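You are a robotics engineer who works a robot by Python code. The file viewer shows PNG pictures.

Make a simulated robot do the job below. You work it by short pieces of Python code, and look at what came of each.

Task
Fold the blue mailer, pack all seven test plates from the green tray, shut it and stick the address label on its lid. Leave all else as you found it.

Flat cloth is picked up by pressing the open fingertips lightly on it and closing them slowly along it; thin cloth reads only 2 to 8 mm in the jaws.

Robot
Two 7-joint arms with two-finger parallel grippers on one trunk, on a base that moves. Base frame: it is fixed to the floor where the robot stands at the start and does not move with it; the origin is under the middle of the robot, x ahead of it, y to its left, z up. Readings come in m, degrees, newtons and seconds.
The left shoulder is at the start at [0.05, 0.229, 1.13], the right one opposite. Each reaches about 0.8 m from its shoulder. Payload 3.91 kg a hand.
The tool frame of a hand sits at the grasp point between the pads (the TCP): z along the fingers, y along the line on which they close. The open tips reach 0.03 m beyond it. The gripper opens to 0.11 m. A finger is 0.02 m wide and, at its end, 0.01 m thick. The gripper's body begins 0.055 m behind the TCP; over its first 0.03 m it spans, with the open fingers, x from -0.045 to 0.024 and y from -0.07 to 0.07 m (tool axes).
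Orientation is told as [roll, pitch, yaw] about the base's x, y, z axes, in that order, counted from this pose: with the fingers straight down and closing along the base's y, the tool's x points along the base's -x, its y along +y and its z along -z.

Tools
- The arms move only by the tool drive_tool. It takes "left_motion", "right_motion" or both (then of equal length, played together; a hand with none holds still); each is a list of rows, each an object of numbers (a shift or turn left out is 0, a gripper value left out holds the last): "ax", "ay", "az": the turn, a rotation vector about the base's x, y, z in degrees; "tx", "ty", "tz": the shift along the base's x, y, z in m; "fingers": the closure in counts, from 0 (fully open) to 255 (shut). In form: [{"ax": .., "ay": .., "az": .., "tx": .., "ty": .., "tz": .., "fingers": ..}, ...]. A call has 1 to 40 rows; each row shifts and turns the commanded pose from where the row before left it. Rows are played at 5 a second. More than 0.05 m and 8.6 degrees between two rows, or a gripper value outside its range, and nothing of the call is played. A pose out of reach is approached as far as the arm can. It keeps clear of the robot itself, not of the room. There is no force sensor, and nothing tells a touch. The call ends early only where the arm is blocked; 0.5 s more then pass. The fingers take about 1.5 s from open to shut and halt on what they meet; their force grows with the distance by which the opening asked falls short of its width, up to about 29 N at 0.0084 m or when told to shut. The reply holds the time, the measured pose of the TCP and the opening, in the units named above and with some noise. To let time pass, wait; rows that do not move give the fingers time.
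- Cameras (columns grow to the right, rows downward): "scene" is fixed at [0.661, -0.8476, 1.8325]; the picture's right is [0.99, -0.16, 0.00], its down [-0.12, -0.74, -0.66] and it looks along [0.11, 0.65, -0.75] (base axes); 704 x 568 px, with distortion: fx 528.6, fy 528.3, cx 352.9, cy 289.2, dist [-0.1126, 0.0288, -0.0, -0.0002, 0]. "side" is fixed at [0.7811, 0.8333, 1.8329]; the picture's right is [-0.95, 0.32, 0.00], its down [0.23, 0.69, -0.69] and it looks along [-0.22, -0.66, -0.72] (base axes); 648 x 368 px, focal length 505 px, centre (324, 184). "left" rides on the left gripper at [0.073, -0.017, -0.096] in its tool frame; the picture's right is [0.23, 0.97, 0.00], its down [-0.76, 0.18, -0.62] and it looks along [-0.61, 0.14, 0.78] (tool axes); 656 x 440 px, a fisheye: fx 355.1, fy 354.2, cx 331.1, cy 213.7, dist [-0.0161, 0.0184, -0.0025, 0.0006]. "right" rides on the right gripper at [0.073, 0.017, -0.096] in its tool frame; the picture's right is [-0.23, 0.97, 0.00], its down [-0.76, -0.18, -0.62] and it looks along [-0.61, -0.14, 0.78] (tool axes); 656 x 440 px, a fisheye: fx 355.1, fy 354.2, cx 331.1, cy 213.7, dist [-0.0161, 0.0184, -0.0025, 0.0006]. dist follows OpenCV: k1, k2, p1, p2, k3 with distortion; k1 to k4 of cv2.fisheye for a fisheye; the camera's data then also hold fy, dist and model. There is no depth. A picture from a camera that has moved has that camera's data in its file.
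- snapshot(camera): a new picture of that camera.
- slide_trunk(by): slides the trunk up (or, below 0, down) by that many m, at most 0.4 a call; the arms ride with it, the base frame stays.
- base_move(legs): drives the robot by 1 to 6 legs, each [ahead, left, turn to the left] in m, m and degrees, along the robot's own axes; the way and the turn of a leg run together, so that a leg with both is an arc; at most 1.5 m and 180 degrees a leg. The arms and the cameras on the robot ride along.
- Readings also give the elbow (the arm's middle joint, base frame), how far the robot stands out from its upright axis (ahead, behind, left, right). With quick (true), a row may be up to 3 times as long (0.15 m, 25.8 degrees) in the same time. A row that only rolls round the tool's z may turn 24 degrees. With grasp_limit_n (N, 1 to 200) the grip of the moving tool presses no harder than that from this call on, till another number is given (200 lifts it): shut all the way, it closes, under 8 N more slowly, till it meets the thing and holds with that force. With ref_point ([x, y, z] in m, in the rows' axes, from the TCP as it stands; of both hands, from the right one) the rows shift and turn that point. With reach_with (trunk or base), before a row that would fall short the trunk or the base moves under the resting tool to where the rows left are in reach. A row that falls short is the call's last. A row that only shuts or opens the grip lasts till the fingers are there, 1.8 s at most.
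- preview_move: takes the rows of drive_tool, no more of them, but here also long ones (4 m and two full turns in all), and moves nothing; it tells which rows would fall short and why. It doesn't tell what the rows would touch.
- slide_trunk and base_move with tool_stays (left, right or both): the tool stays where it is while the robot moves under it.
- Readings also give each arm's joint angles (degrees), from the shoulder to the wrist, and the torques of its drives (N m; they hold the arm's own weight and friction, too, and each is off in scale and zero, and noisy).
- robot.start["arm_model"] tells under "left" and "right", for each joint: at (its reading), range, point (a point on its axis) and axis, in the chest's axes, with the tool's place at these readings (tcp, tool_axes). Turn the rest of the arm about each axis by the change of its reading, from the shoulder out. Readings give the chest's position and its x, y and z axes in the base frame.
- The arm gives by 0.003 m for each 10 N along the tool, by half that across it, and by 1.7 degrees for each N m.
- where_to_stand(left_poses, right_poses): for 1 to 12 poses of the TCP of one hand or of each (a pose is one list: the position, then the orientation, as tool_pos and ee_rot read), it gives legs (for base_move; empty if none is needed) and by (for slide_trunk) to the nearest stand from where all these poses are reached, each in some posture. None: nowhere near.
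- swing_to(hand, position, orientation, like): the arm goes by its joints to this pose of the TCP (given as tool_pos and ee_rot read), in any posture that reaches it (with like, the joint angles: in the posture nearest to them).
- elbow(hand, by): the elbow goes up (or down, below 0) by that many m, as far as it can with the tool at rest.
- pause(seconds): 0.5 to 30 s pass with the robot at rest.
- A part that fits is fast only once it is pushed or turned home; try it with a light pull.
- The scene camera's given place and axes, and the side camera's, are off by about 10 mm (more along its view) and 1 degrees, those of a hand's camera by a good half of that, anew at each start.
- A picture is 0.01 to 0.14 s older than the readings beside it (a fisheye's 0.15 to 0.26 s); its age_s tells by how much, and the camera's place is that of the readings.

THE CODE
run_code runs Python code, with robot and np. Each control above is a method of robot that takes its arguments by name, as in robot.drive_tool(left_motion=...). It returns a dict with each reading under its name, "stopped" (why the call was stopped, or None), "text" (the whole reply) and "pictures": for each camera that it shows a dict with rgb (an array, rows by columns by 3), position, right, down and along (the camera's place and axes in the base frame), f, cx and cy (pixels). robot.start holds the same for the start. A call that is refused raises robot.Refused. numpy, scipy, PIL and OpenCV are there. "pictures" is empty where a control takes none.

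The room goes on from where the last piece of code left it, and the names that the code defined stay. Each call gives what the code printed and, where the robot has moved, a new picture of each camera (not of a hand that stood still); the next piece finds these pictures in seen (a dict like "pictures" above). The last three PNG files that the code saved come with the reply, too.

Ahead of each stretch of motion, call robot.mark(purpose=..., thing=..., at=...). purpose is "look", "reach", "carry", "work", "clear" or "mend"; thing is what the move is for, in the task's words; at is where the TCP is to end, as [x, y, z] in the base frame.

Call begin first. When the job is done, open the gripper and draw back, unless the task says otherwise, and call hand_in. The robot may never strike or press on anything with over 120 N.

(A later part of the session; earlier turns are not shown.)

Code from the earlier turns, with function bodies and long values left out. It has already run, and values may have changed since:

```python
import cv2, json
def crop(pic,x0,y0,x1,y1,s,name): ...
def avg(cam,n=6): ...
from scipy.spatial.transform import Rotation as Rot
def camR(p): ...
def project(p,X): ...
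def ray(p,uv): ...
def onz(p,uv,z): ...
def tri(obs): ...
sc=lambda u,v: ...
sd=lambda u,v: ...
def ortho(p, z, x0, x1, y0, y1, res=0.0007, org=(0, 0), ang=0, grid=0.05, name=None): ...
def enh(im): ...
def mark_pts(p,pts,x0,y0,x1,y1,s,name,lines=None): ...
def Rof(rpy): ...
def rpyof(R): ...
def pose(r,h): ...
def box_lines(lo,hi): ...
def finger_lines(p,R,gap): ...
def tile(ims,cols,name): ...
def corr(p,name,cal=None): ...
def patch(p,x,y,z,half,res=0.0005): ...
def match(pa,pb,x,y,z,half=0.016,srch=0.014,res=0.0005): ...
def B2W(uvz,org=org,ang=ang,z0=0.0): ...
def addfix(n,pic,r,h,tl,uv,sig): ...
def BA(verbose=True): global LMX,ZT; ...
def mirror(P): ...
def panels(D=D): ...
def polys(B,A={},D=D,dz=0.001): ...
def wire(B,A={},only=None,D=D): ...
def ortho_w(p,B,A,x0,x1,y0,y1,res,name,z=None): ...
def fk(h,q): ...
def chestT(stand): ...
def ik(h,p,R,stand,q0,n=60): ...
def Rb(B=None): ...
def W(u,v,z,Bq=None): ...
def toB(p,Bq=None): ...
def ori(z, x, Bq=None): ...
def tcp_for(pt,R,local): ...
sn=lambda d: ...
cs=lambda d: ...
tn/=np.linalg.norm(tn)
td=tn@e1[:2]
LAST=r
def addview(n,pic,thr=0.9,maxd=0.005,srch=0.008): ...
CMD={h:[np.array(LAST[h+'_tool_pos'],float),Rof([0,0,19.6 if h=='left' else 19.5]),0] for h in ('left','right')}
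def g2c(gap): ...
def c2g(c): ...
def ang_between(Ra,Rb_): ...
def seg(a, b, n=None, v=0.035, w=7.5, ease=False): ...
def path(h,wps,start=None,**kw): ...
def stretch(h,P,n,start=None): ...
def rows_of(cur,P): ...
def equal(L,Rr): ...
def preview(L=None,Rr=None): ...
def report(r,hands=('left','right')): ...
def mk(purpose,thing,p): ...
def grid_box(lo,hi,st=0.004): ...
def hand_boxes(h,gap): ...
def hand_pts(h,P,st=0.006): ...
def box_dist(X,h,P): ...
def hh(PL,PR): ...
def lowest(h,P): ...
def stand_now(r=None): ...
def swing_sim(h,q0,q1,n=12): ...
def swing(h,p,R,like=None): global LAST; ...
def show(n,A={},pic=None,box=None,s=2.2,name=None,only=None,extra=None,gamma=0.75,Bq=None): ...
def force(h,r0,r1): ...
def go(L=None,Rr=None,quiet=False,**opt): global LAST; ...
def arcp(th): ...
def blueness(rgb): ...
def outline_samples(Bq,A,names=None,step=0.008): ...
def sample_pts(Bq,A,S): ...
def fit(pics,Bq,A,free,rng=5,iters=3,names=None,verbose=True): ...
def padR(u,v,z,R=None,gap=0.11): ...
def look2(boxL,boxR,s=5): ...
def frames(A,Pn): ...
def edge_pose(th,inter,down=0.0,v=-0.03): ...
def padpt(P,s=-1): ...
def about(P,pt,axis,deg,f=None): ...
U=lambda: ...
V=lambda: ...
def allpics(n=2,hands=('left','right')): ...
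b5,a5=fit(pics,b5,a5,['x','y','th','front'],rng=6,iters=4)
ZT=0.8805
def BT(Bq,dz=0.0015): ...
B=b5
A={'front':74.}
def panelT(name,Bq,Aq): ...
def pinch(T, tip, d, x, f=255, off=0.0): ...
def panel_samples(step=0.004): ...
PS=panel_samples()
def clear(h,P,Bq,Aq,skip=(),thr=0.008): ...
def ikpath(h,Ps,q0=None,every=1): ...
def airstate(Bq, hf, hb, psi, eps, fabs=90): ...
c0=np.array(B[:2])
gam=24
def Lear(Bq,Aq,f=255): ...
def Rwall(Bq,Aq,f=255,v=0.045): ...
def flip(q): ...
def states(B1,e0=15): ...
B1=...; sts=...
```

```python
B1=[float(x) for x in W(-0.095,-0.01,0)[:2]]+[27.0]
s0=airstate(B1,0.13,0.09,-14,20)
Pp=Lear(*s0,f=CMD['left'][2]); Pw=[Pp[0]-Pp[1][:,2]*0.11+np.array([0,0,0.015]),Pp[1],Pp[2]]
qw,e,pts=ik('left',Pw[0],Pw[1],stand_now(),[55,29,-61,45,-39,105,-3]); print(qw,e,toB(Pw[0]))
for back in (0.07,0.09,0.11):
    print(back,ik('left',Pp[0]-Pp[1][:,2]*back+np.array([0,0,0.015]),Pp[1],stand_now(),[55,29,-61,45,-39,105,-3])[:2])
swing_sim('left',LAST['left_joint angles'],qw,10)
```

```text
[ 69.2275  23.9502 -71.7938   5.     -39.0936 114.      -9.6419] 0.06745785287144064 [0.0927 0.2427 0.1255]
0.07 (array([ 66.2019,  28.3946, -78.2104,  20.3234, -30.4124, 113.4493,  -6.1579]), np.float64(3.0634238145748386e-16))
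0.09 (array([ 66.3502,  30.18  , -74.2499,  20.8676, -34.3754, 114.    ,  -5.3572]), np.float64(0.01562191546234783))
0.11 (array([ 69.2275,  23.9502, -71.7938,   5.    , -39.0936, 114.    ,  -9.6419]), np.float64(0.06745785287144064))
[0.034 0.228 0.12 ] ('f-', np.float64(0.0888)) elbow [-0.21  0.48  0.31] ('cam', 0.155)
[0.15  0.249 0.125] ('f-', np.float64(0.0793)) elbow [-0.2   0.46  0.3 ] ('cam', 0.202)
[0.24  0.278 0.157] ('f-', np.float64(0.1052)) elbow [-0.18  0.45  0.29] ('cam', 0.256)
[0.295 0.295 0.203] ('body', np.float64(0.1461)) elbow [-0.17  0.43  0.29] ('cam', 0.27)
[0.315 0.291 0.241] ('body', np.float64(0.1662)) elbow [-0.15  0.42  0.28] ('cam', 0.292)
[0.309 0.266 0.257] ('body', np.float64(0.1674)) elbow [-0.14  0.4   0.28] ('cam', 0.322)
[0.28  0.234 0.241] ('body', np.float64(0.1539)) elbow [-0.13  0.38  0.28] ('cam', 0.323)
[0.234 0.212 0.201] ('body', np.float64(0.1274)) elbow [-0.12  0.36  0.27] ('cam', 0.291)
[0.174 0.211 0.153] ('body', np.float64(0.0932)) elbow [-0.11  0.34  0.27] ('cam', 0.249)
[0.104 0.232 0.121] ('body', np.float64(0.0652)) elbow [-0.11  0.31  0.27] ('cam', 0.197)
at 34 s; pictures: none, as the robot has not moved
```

```python
Pw=[Pp[0]+Rb(B1)@np.array([-0.01,0.095,0.035]),Pp[1],Pp[2]]
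qw,e,pts=ik('left',Pw[0],Pw[1],stand_now(),[55,29,-61,45,-39,105,-3]); print(qw,e,toB(Pw[0],B1))
swing_sim('left',LAST['left_joint angles'],qw,8)
def lerpB(b0,b1,t): return [b0[i]+(b1[i]-b0[i])*t for i in range(3)]
fo=g2c(0.04)
PR1=path('right',[(*Rwall(B,{'front':76},fo),dict(n=4))])
PR1+=[Rwall(B,{'front':76},255)]
fs=[82,89,97,105,113,120,126,131,132]; ts=[0.05,0.16,0.32,0.5,0.68,0.84,0.95,1,1]
PR2=[Rwall(lerpB(B,B1,t),{'front':f}) for f,t in zip(fs,ts)]+[Rwall(B1,{'front':f}) for f in (132,126,118,110,102,95)]
for hf,f in ((0.01,91),(0.035,90),(0.07,90),(0.105,90),(0.125,90)):
    P=Rwall(B1,{'front':f}); P[0]=P[0]+[0,0,hf]; PR2.append(P)
preview(None,PR1+PR2)
print(clear('right',Rwall(B1,{'front':132}),B1,{'front':132},skip=('front',)),min(hh(Pw,p)[1] for p in PR1+PR2))
for s_ in ((B,A),(lerpB(B,B1,.5),{'front':105}),(B1,{'front':132}),s0,airstate(B1,0.06,0.04,-7,0),airstate(B1,0.125,0.11,-5,0)): print(clear('left',Pw,*s_,thr=0.02))
```

```text
[ 62.2846  45.67   -78.8118  47.1837 -26.6175 104.6303  -2.7082] 4.801207312019746e-16 [0.1328 0.2481 0.123 ]
[0.034 0.228 0.12 ] ('f-', np.float64(0.0888)) elbow [-0.21  0.48  0.31] ('cam', 0.155)
[0.147 0.249 0.124] ('f-', np.float64(0.0766)) elbow [-0.2   0.47  0.3 ] ('cam', 0.199)
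[0.225 0.268 0.163] ('f-', np.float64(0.111)) elbow [-0.2   0.46  0.29] ('cam', 0.243)
[0.254 0.264 0.211] ('body', np.float64(0.1442)) elbow [-0.19  0.46  0.29] ('cam', 0.26)
[0.237 0.236 0.236] ('body', np.float64(0.1501)) elbow [-0.18  0.45  0.28] ('cam', 0.273)
[0.184 0.205 0.22 ] ('body', np.float64(0.1345)) elbow [-0.18  0.44  0.28] ('cam', 0.242)
[0.109 0.202 0.172] ('body', np.float64(0.1012)) elbow [-0.17  0.43  0.27] ('cam', 0.187)
[0.031 0.242 0.123] ('body', np.float64(0.0612)) elbow [-0.17  0.42  0.26] ('cam', 0.155)
preview 25 rows: every row is in reach
[] 0.085
[]
[]
[]
[]
[]
[]
at 34 s; pictures: scene, side
```

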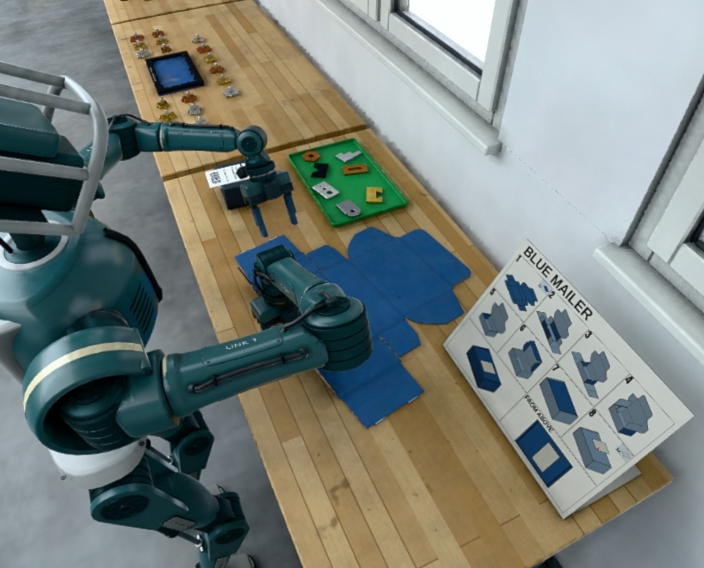

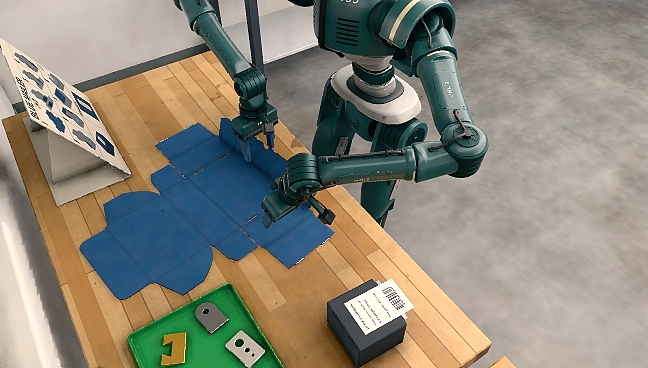

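```python
mk('reach','blue mailer back wall',Pw[0]); swing('left',Pw[0],Pw[1],qw)
mk('reach','blue mailer front wall',PR1[-1][0]); r=go(Rr=PR1)
assert 0.0015<r['right_finger_gap']<0.005
mk('work','blue mailer front wall',PR2[8][0]); r=go(Rr=PR2[:9],quiet=True); report(r,('right',))
picF=avg('left',1)
mk('carry','blue mailer',PR2[-1][0]); r=go(Rr=PR2[10:]); B=list(B1)
show('left',{'front':132},pic=picF,name='a.png');
```

```text
swing None
 left  tcpB [0.0318 0.242  0.1221] err(mm) [ 0.8  0.4 -0.9] rot [-0.   0.3  0.2] gap 0.0699 q [64, 46, -82, 47, -25, 105, -3] tq [13.75, 4.42, 5.25, 1.05, 0.89, 0.64, 0.02]
 right tcpB [-0.0971 -0.0273  0.0659] err(mm) [ 0.1  0.5 -1.4] rot [ 0.3 -0.   0.1] gap 0.0667 q [94, 12, -115, 104, -92, 65, -4] tq [13.55, -0.52, 5.46, -0.27, -0.01, 0.01, -0.02]
t 40.9
 left  tcpB [0.0319 0.2415 0.1223] err(mm) [ 0.9 -0.1 -0.7] rot [-0.   0.3 -0. ] gap 0.0699 q [64, 46, -82, 47, -25, 105, -3] tq [13.24, 4.8, 5.53, 1.31, 0.86, 0.56, -0.01]
 right tcpB [-0.0945  0.0447  0.0645] err(mm) [ 1.  -0.3 -1. ] rot [ 0.2 -0.2  0.4] gap 0.0025 q [94, -2, -116, 102, -106, 66, 14] tq [13.44, 0.95, 5.21, -0.6, -0.22, 0.08, 0.0]
 right tcpB [-0.1323  0.0334  0.0501] err(mm) [-0.8 -0.6 -0.4] rot [ 0.2 -0.3  0.2] gap 0.0025 q [76, -3, -105, 65, -60, 92, -31] tq [13.9, -1.93, 4.39, 0.1, 0.5, 0.2, 0.0]
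t 45.6
 left  tcpB [0.0319 0.2414 0.1223] err(mm) [ 0.9 -0.2 -0.7] rot [-0.   0.3 -0. ] gap 0.0699 q [63, 45, -82, 46, -25, 105, -4] tq [13.4, 5.25, 5.49, 1.5, 0.84, 0.52, 0.01]
 right tcpB [-0.1747  0.0319  0.1916] err(mm) [ 1.  -0.9 -0.9] rot [-0.1  0.5 -0. ] gap 0.0025 q [106, 5, -100, 114, -79, 76, 9] tq [12.39, 1.44, 5.5, -1.13, -0.14, -0.01, 0.0]
at 46 s; pictures: scene, right, left, side, a.png
```

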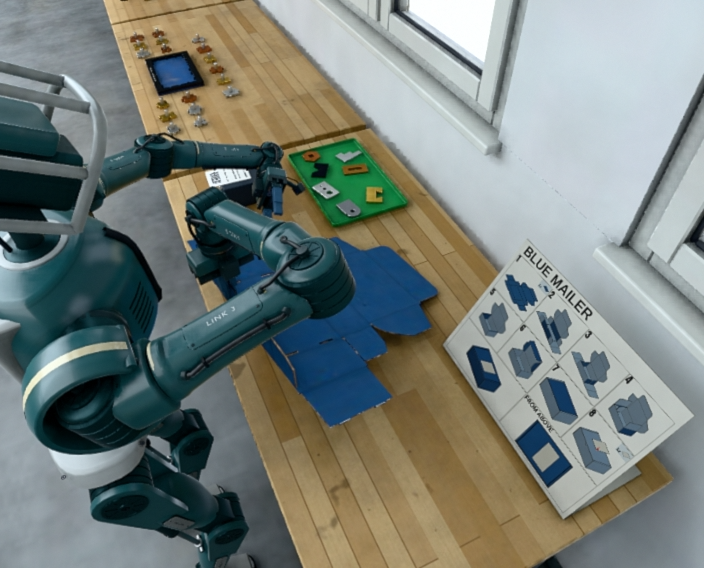

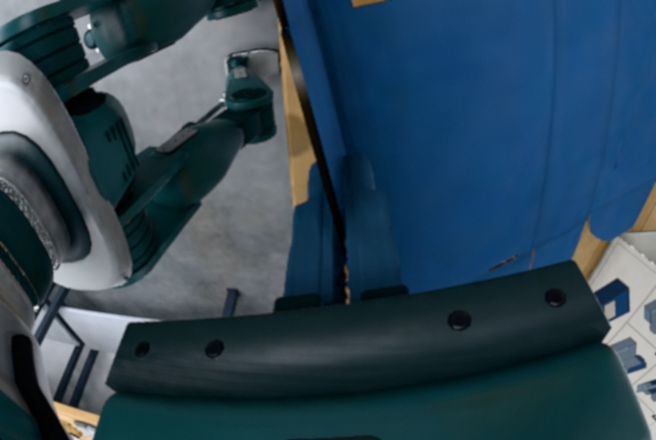

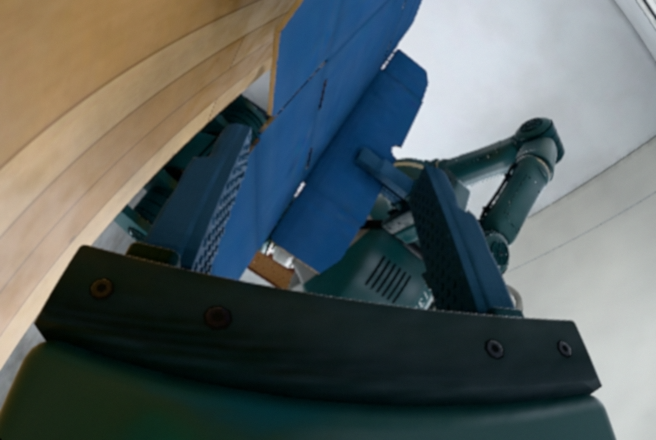

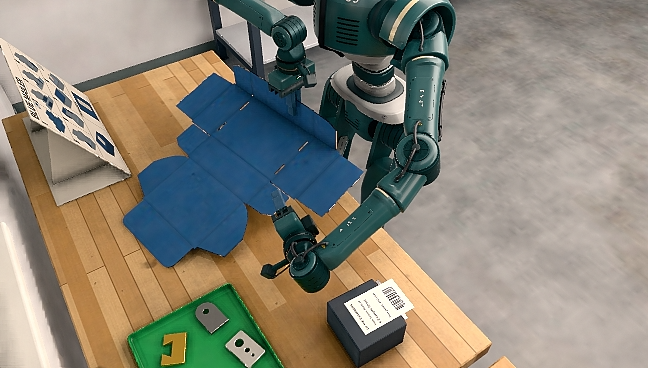

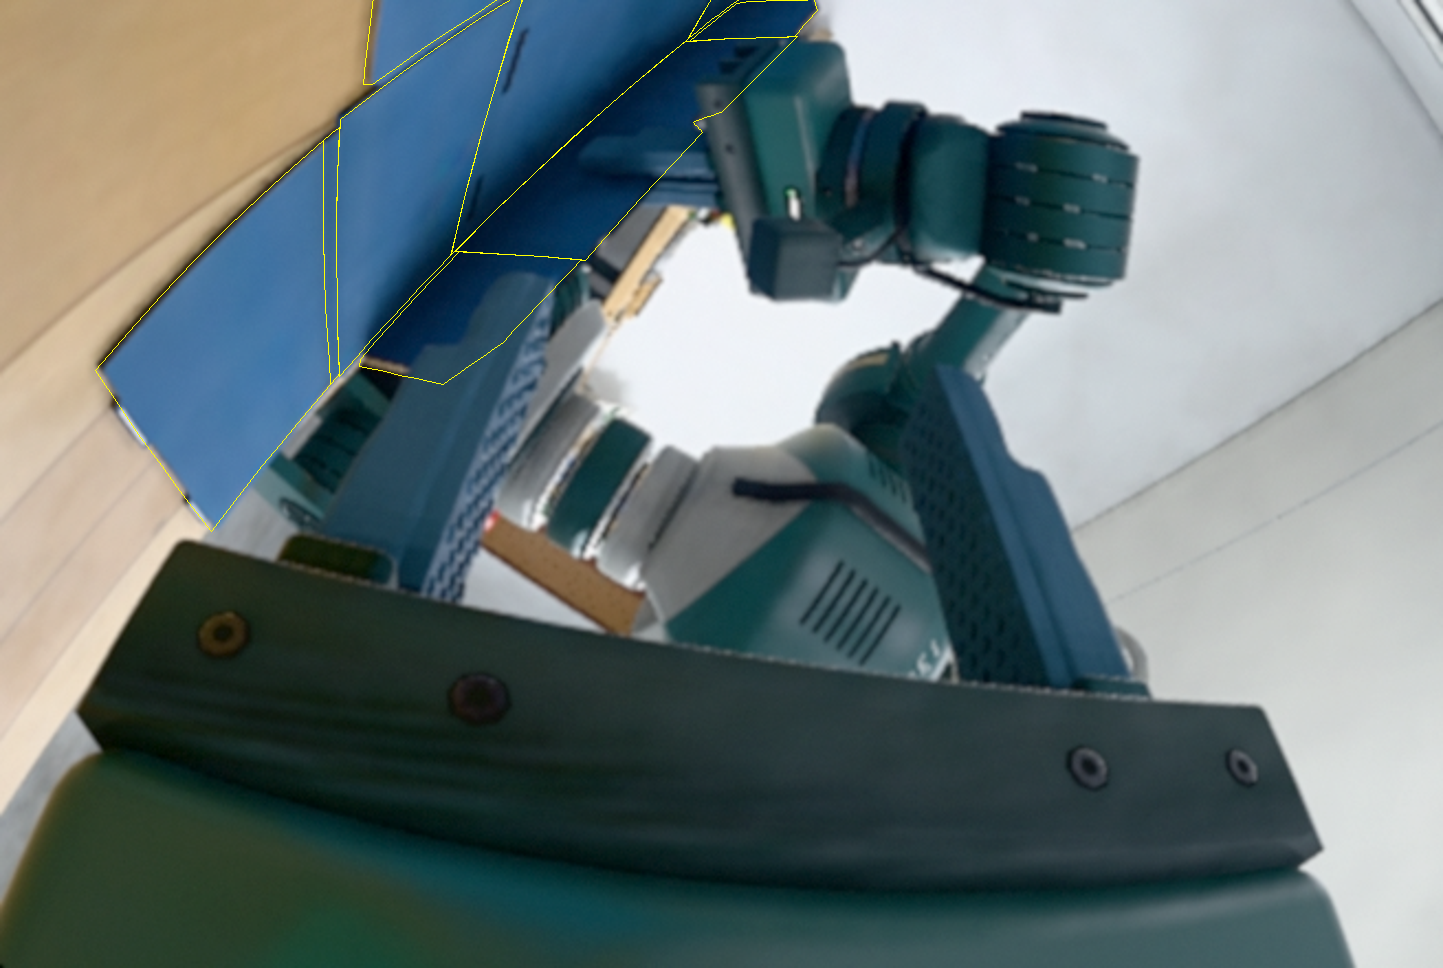

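```python
pics=allpics()
b,a=airstate(B1,0.125,0.10,-12,0); a.update(lid=-2,tuck=0,rx=0,outL=-1,outR=-1)
fx={k:pics[k] for k in('scene','side')}
b,a=fit(fx,b,a,['x','y','th','z','rx','ry','back','lid'],rng=10,iters=5)
b,a=fit(pics,b,a,['x','y','th','z','rx','ry','back','lid','tuck','outL','outR'],rng=4,iters=3)
show('left',a,pic=pics['left'],Bq=b); show('scene',a,pic=pics['scene'],Bq=b,box=(170,170,480,450),s=4); show('side',a,pic=pics['side'],Bq=b,box=(100,50,390,310),s=4);
T=panelT('base',b,a); print(toB((T@[-0.0795,0.045,0,1])[:3]),toB((T@[0.0795,0.117,0,1])[:3]))
```

```text
fit [0.6254, -0.1569, 26.9506] {'z': 103.5, 'ry': 51.6, 'front': 81.0, 'back': -3.9, 'beL': 0.0, 'lid': 5.5, 'tuck': 0.0, 'rx': -2.5, 'outL': -1.0, 'outR': -1.0} n {'scene': 186, 'side': 196} med 0.37 sd {'x': 0.2, 'y': 0.3, 'th': 0.2, 'z': 0.4, 'rx': 0.3, 'ry': 0.9, 'back': 0.8, 'lid': 0.7}
fit [0.6252, -0.1572, 26.9956] {'z': 103.0, 'ry': 52.6, 'front': 81.0, 'back': -1.9, 'beL': 0.0, 'lid': 3.3, 'tuck': 0.1, 'rx': -1.2, 'outL': -1.9, 'outR': 0.1} n {'scene': 189, 'side': 193, 'left': 9, 'right': 27} med 0.35 sd {'x': 0.2, 'y': 0.2, 'th': 0.2, 'z': 0.5, 'rx': 0.2, 'ry': 0.9, 'back': 0.9, 'lid': 0.8, 'tuck': 0.7, 'outL': 0.5, 'outR': 0.3}
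[-0.0815  0.0437  0.1258] [0.0714 0.1157 0.0821]
at 46 s; pictures: left.png, scene.png, side.png
```

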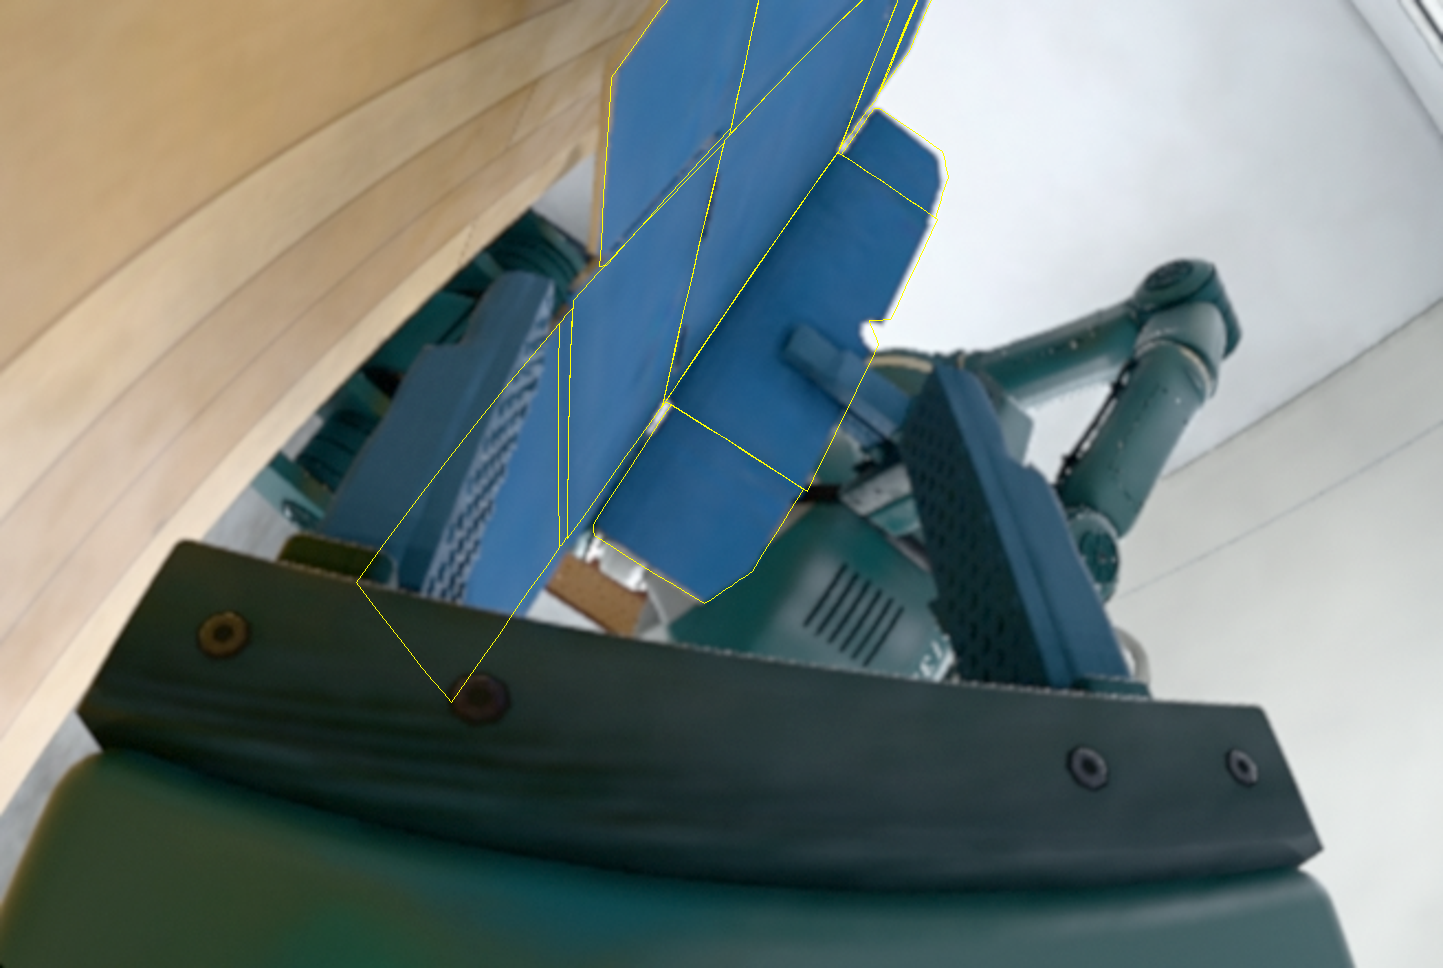

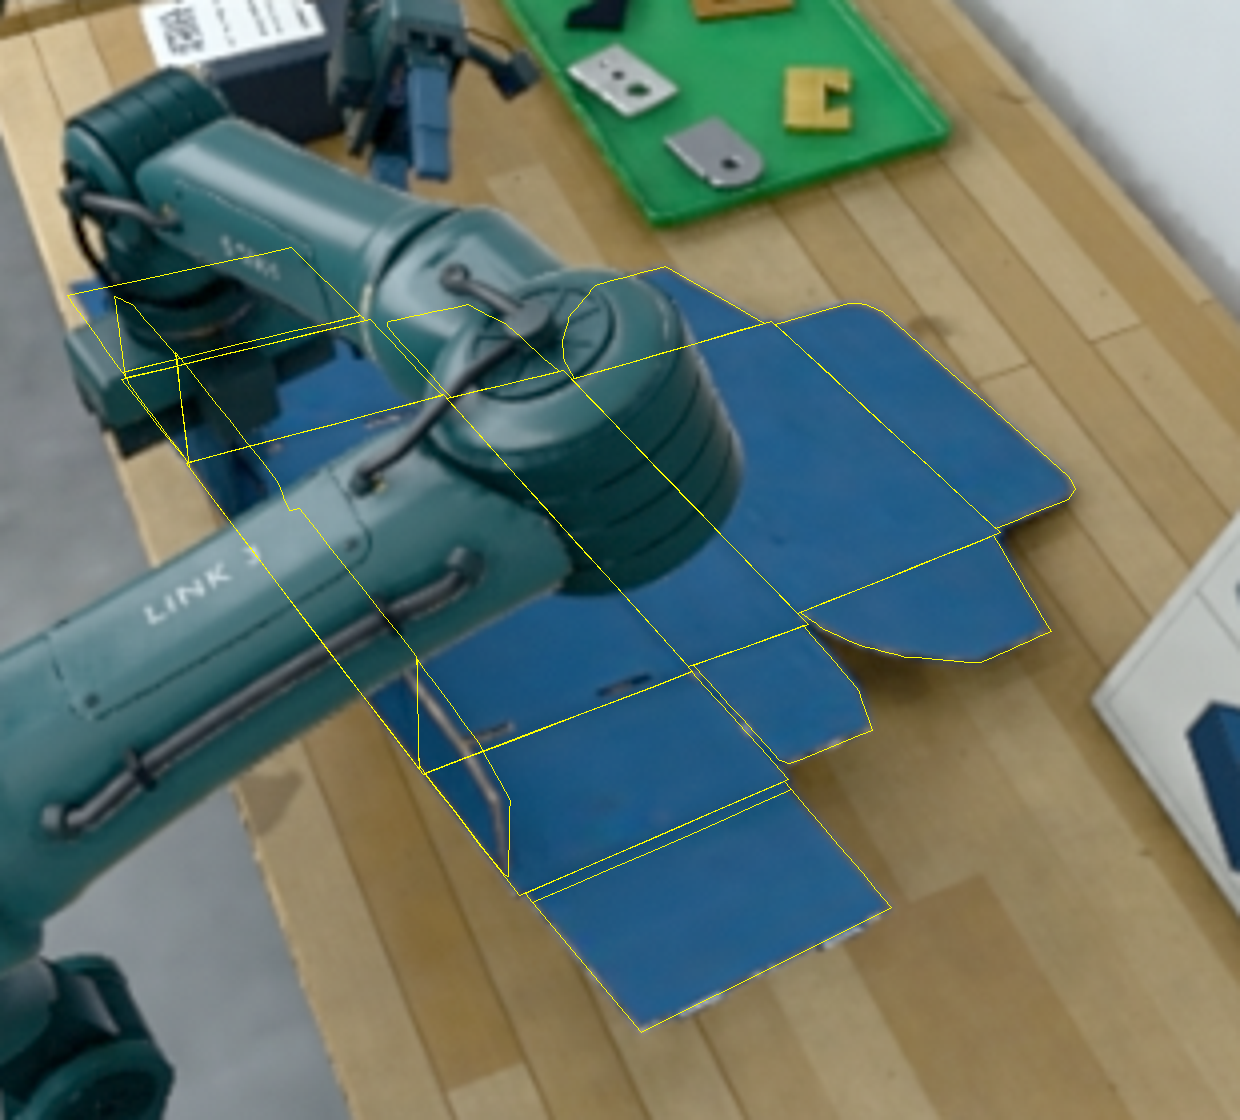

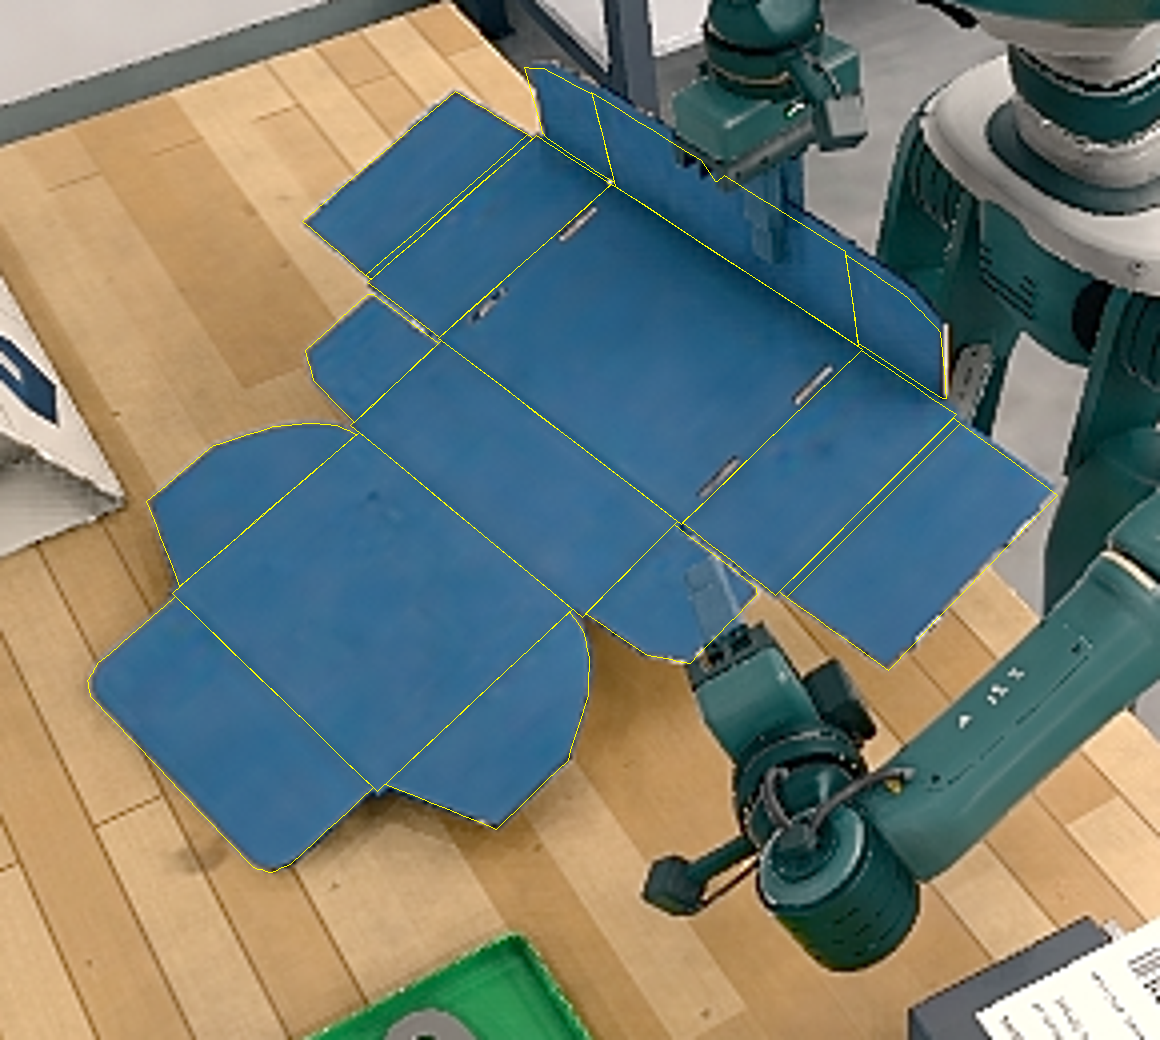

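```python
B1f=list(W(-0.0008,-0.0005,0,B1)[:2])+[27.0]
hf0,hb0,ps0,e0=0.125,0.0815,-17.5,20
sflat=airstate(B1f,hf0,hb0,ps0,0); s0=airstate(B1f,hf0,hb0,ps0,e0)
Pp=Lear(*s0,f=g2c(0.06))
PLa=path('left',[(*Pp,dict(n=5,ease=True))])
for P in PLa: print(clear('left',P,*sflat))
keys=np.array([[hf0,hb0,ps0,e0],[0.08,0.062,15,15],[0.035,0.035,45,9],[0.003,0.012,70,3],[0,0,92,0]])
from scipy.interpolate import PchipInterpolator
sp=PchipInterpolator(keys[:,2],keys)
ss=[airstate(B1f,*sp(p)) for p in np.r_[ps0+np.array([3,9]),np.linspace(ps0+16,88,14),92]]
PLb=[Lear(*s_) for s_ in ss]
PRb=[]
for s_,p in zip(ss,np.r_[ps0+np.array([3,9]),np.linspace(ps0+16,88,14),92]):
    P=Rwall(B1,{'front':90}); P[0]=P[0]+[0,0,float(sp(p)[0])]; PRb.append(P)
for s_,l,r_ in list(zip(ss,PLb,PRb))[::2]: print({k:round(v) for k,v in s_[1].items()},clear('left',l,*s_,skip=('beL','back')),clear('right',r_,*s_,skip=('front',)),hh(l,r_))
preview(PLa+PLb,[CMD['right']]*len(PLa)+PRb);
```

```text
[]
['beL/f-:1']
['beL/f-:1', 'beL/w-:4']
['beL/f-:2']
['beL/f-:5']
{'z': 101, 'ry': 50, 'front': 75, 'back': 0, 'beL': 20} [] [] ('body', 0.214)
{'z': 88, 'ry': 37, 'front': 79, 'back': 9, 'beL': 18} [] [] ('body', 0.199)
{'z': 74, 'ry': 24, 'front': 83, 'back': 19, 'beL': 15} [] [] ('body', 0.183)
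{'z': 58, 'ry': 13, 'front': 86, 'back': 30, 'beL': 13} [] [] ('cam', 0.161)
{'z': 41, 'ry': 3, 'front': 89, 'back': 41, 'beL': 10} [] [] ('cam', 0.14)
{'z': 24, 'ry': -6, 'front': 92, 'back': 52, 'beL': 7} [] [] ('cam', 0.124)
{'z': 9, 'ry': -12, 'front': 94, 'back': 64, 'beL': 3} [] [] ('cam', 0.108)
{'z': 3, 'ry': -5, 'front': 92, 'back': 80, 'beL': 1} [] [] ('cam', 0.089)
{'z': 0, 'ry': 0, 'front': 90, 'back': 92, 'beL': 0} [] [] ('cam', 0.082)
preview 22 rows: every row is in reach
at 46 s; pictures: scene, side
```

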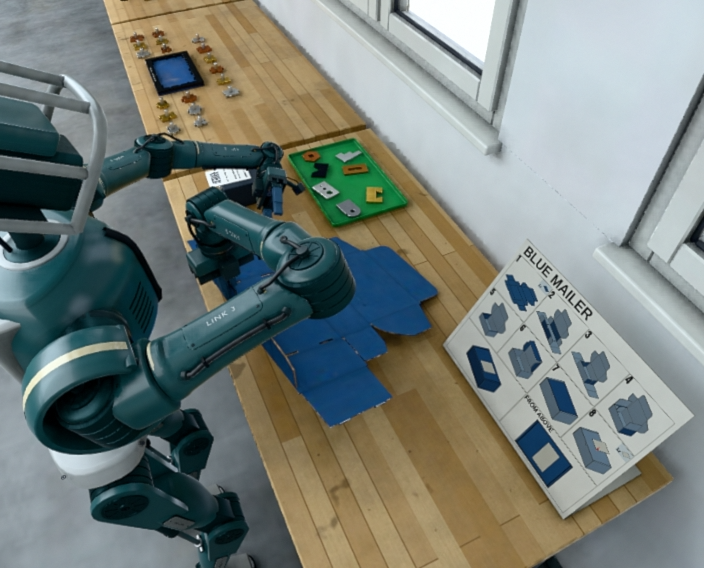

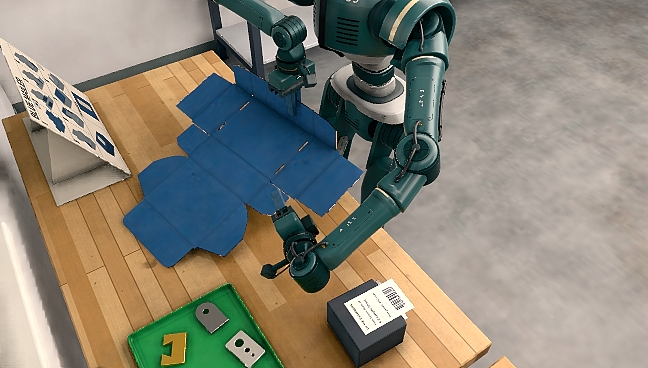

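```python
c=CMD['left'][0]
PLa=path('left',[(c+(Pp[0]-c)*0.12+[0,0,-0.014],None,None,dict(n=1)),(c+(Pp[0]-c)*0.55+[0,0,-0.013],Pp[1],None,dict(n=2)),(*Pp,dict(n=3))])
for P in PLa: print(clear('left',P,*sflat))
mk('reach','blue mailer back wall',Pp[0]); go(PLa,quiet=True)
pa=avg('left',1)
r=go([[Pp[0],Pp[1],255]],grasp_limit_n=200)
show('left',sflat[1],pic=pa,Bq=sflat[0],name='a.png');
```

```text
[]
[]
[]
[]
['beL/f-:7']
['beL/f-:5']
t 48.4
 left  tcpB [0.1413 0.1532 0.0752] err(mm) [ 0.6  0.6 -0.1] rot [-0.1 -0.  -0.1] gap 0.0024 q [60, 31, -82, 38, -26, 99, -3] tq [14.68, 2.25, 4.9, 2.14, 1.0, 0.69, 0.08]
 right tcpB [-0.0811  0.0449  0.193 ] err(mm) [-1.6 -0.1  0.5] rot [-0.2  0.1 -0.1] gap 0.0025 q [106, 5, -100, 114, -79, 76, 9] tq [12.22, 0.93, 6.07, -2.34, -0.51, -0.23, -0.13]
at 48 s; pictures: scene, left, side, a.png
```

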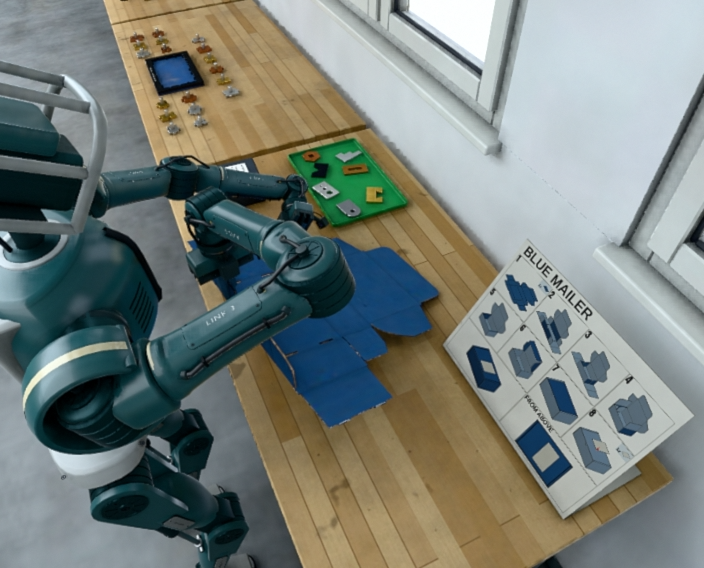

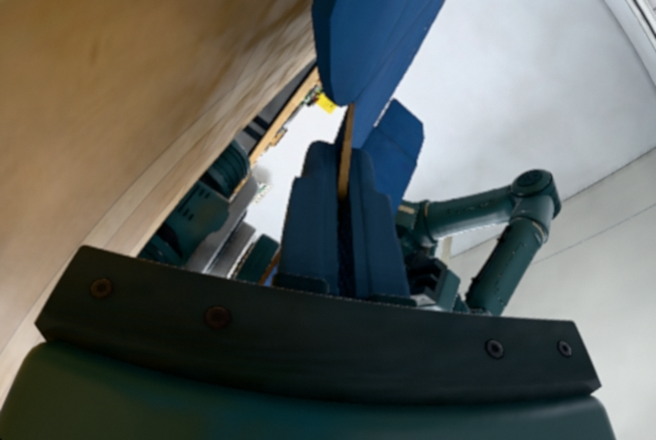

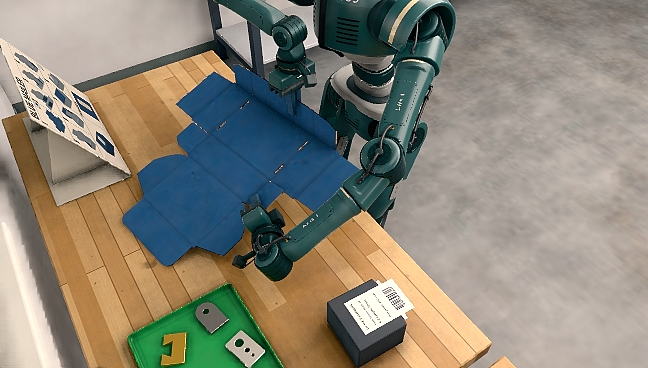

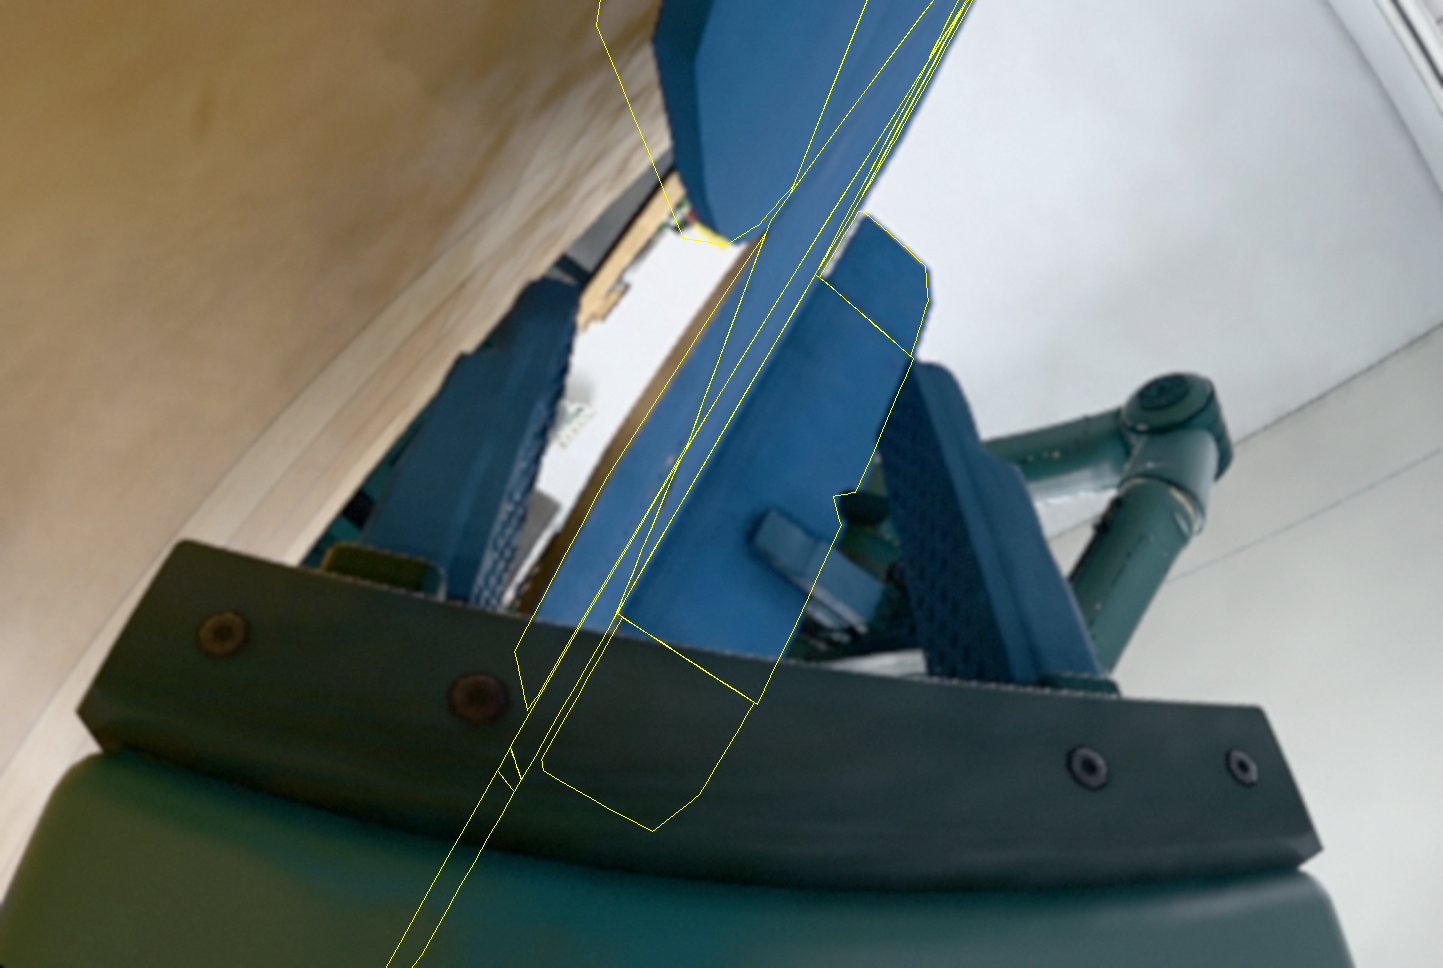

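```python
mk('work','blue mailer back wall',PLb[-1][0])
r=go(PLb[:9],PRb[:9])
eL=np.linalg.norm(pose(r,'left')[0]-CMD['left'][0]); eR=np.linalg.norm(pose(r,'right')[0]-CMD['right'][0])
if eL<0.007 and eR<0.007 and r['left_finger_gap']<0.006:
    r=go(PLb[9:],PRb[9:])
```

```text
t 50.7
 left  tcpB [0.1271 0.1547 0.0913] err(mm) [1.1 0.4 1.7] rot [0.  0.1 0.3] gap 0.0024 q [53, 51, -71, 76, -38, 68, -43] tq [10.25, 4.33, 6.1, 3.9, 0.63, 0.85, -0.3]
 right tcpB [-0.0791  0.0428  0.1074] err(mm) [ 0.4 -2.2 -2.5] rot [-0.4  0.2 -0.1] gap 0.0025 q [97, 2, -110, 112, -90, 70, 12] tq [13.92, 0.88, 7.04, -1.39, -0.83, -0.23, -0.14]
t 52.7
 left  tcpB [0.0765 0.1559 0.07  ] err(mm) [0.2 1.  1.3] rot [-0.3 -0.3  0.4] gap 0.0023 q [34, 61, -59, 97, -45, 46, -93] tq [7.83, 6.06, 5.31, 4.61, 0.41, 0.9, -0.11]
 right tcpB [-0.0799  0.0442  0.0662] err(mm) [-0.4 -0.8 -1.3] rot [ 0.3  0.2 -0.4] gap 0.0025 q [93, 1, -114, 110, -96, 66, 12] tq [12.58, -0.8, 5.93, -0.43, -0.78, -0.15, -0.28]
at 53 s; pictures: scene, right, left, side
```

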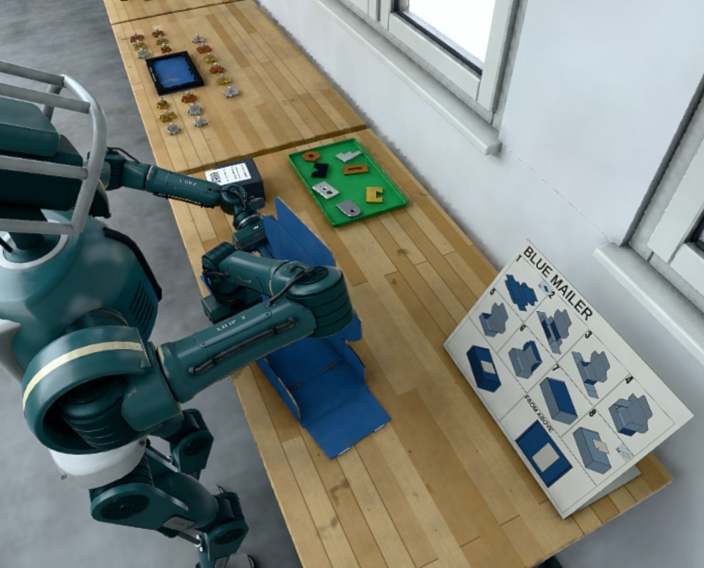

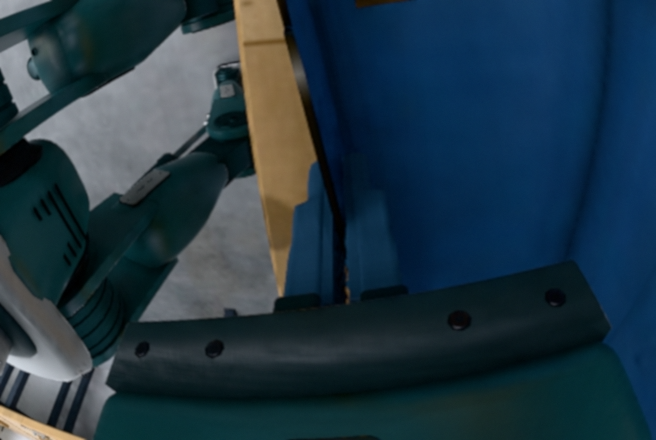

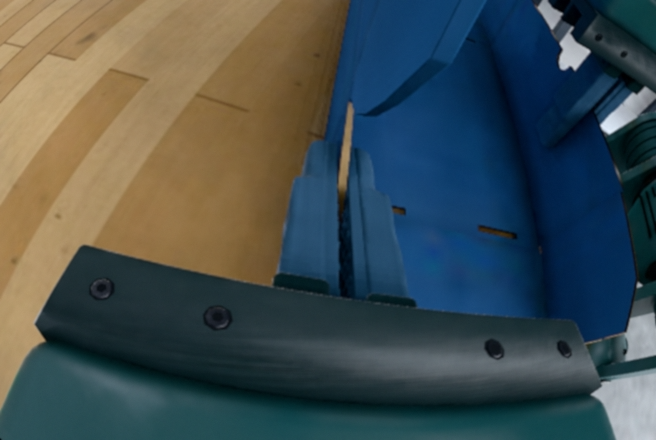

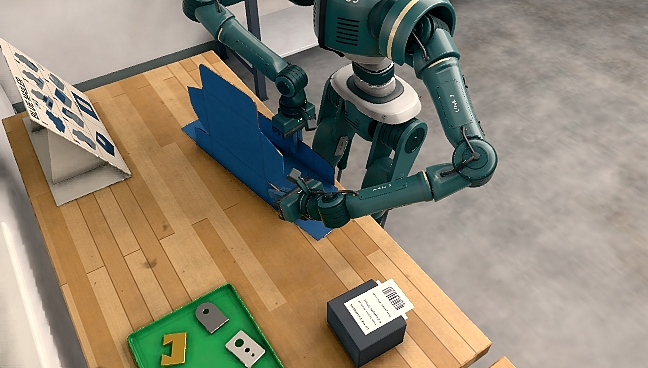

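```python
pics=allpics()
A={'front':90,'back':92,'lid':0,'tuck':0}
b,a=fit(pics,B1f,A,['x','y','th','back','lid','tuck','rx','z','duL','duR','outL','outR'],rng=5,iters=4)
show('left',a,pic=pics['left'],Bq=b); show('scene',a,pic=pics['scene'],Bq=b,box=(170,170,480,470),s=4); show('side',a,pic=pics['side'],Bq=b,box=(150,40,390,270),s=5);
```

```text
fit [0.6289, -0.1571, 26.201] {'front': 90.0, 'back': 92.4, 'lid': -1.1, 'tuck': -0.5, 'rx': -1.9, 'z': -2.9, 'duL': -6.3, 'duR': 0.2, 'outL': 1.0, 'outR': -0.1} n {'scene': 180, 'side': 209, 'left': 57, 'right': 2} med 0.39 sd {'x': 0.2, 'y': 0.4, 'th': 0.2, 'back': 0.3, 'lid': 0.6, 'tuck': 1.2, 'rx': 0.5, 'z': 0.3, 'duL': 0.6, 'duR': 0.7, 'outL': 0.5, 'outR': 0.4}
at 53 s; pictures: left.png, scene.png, side.png
```

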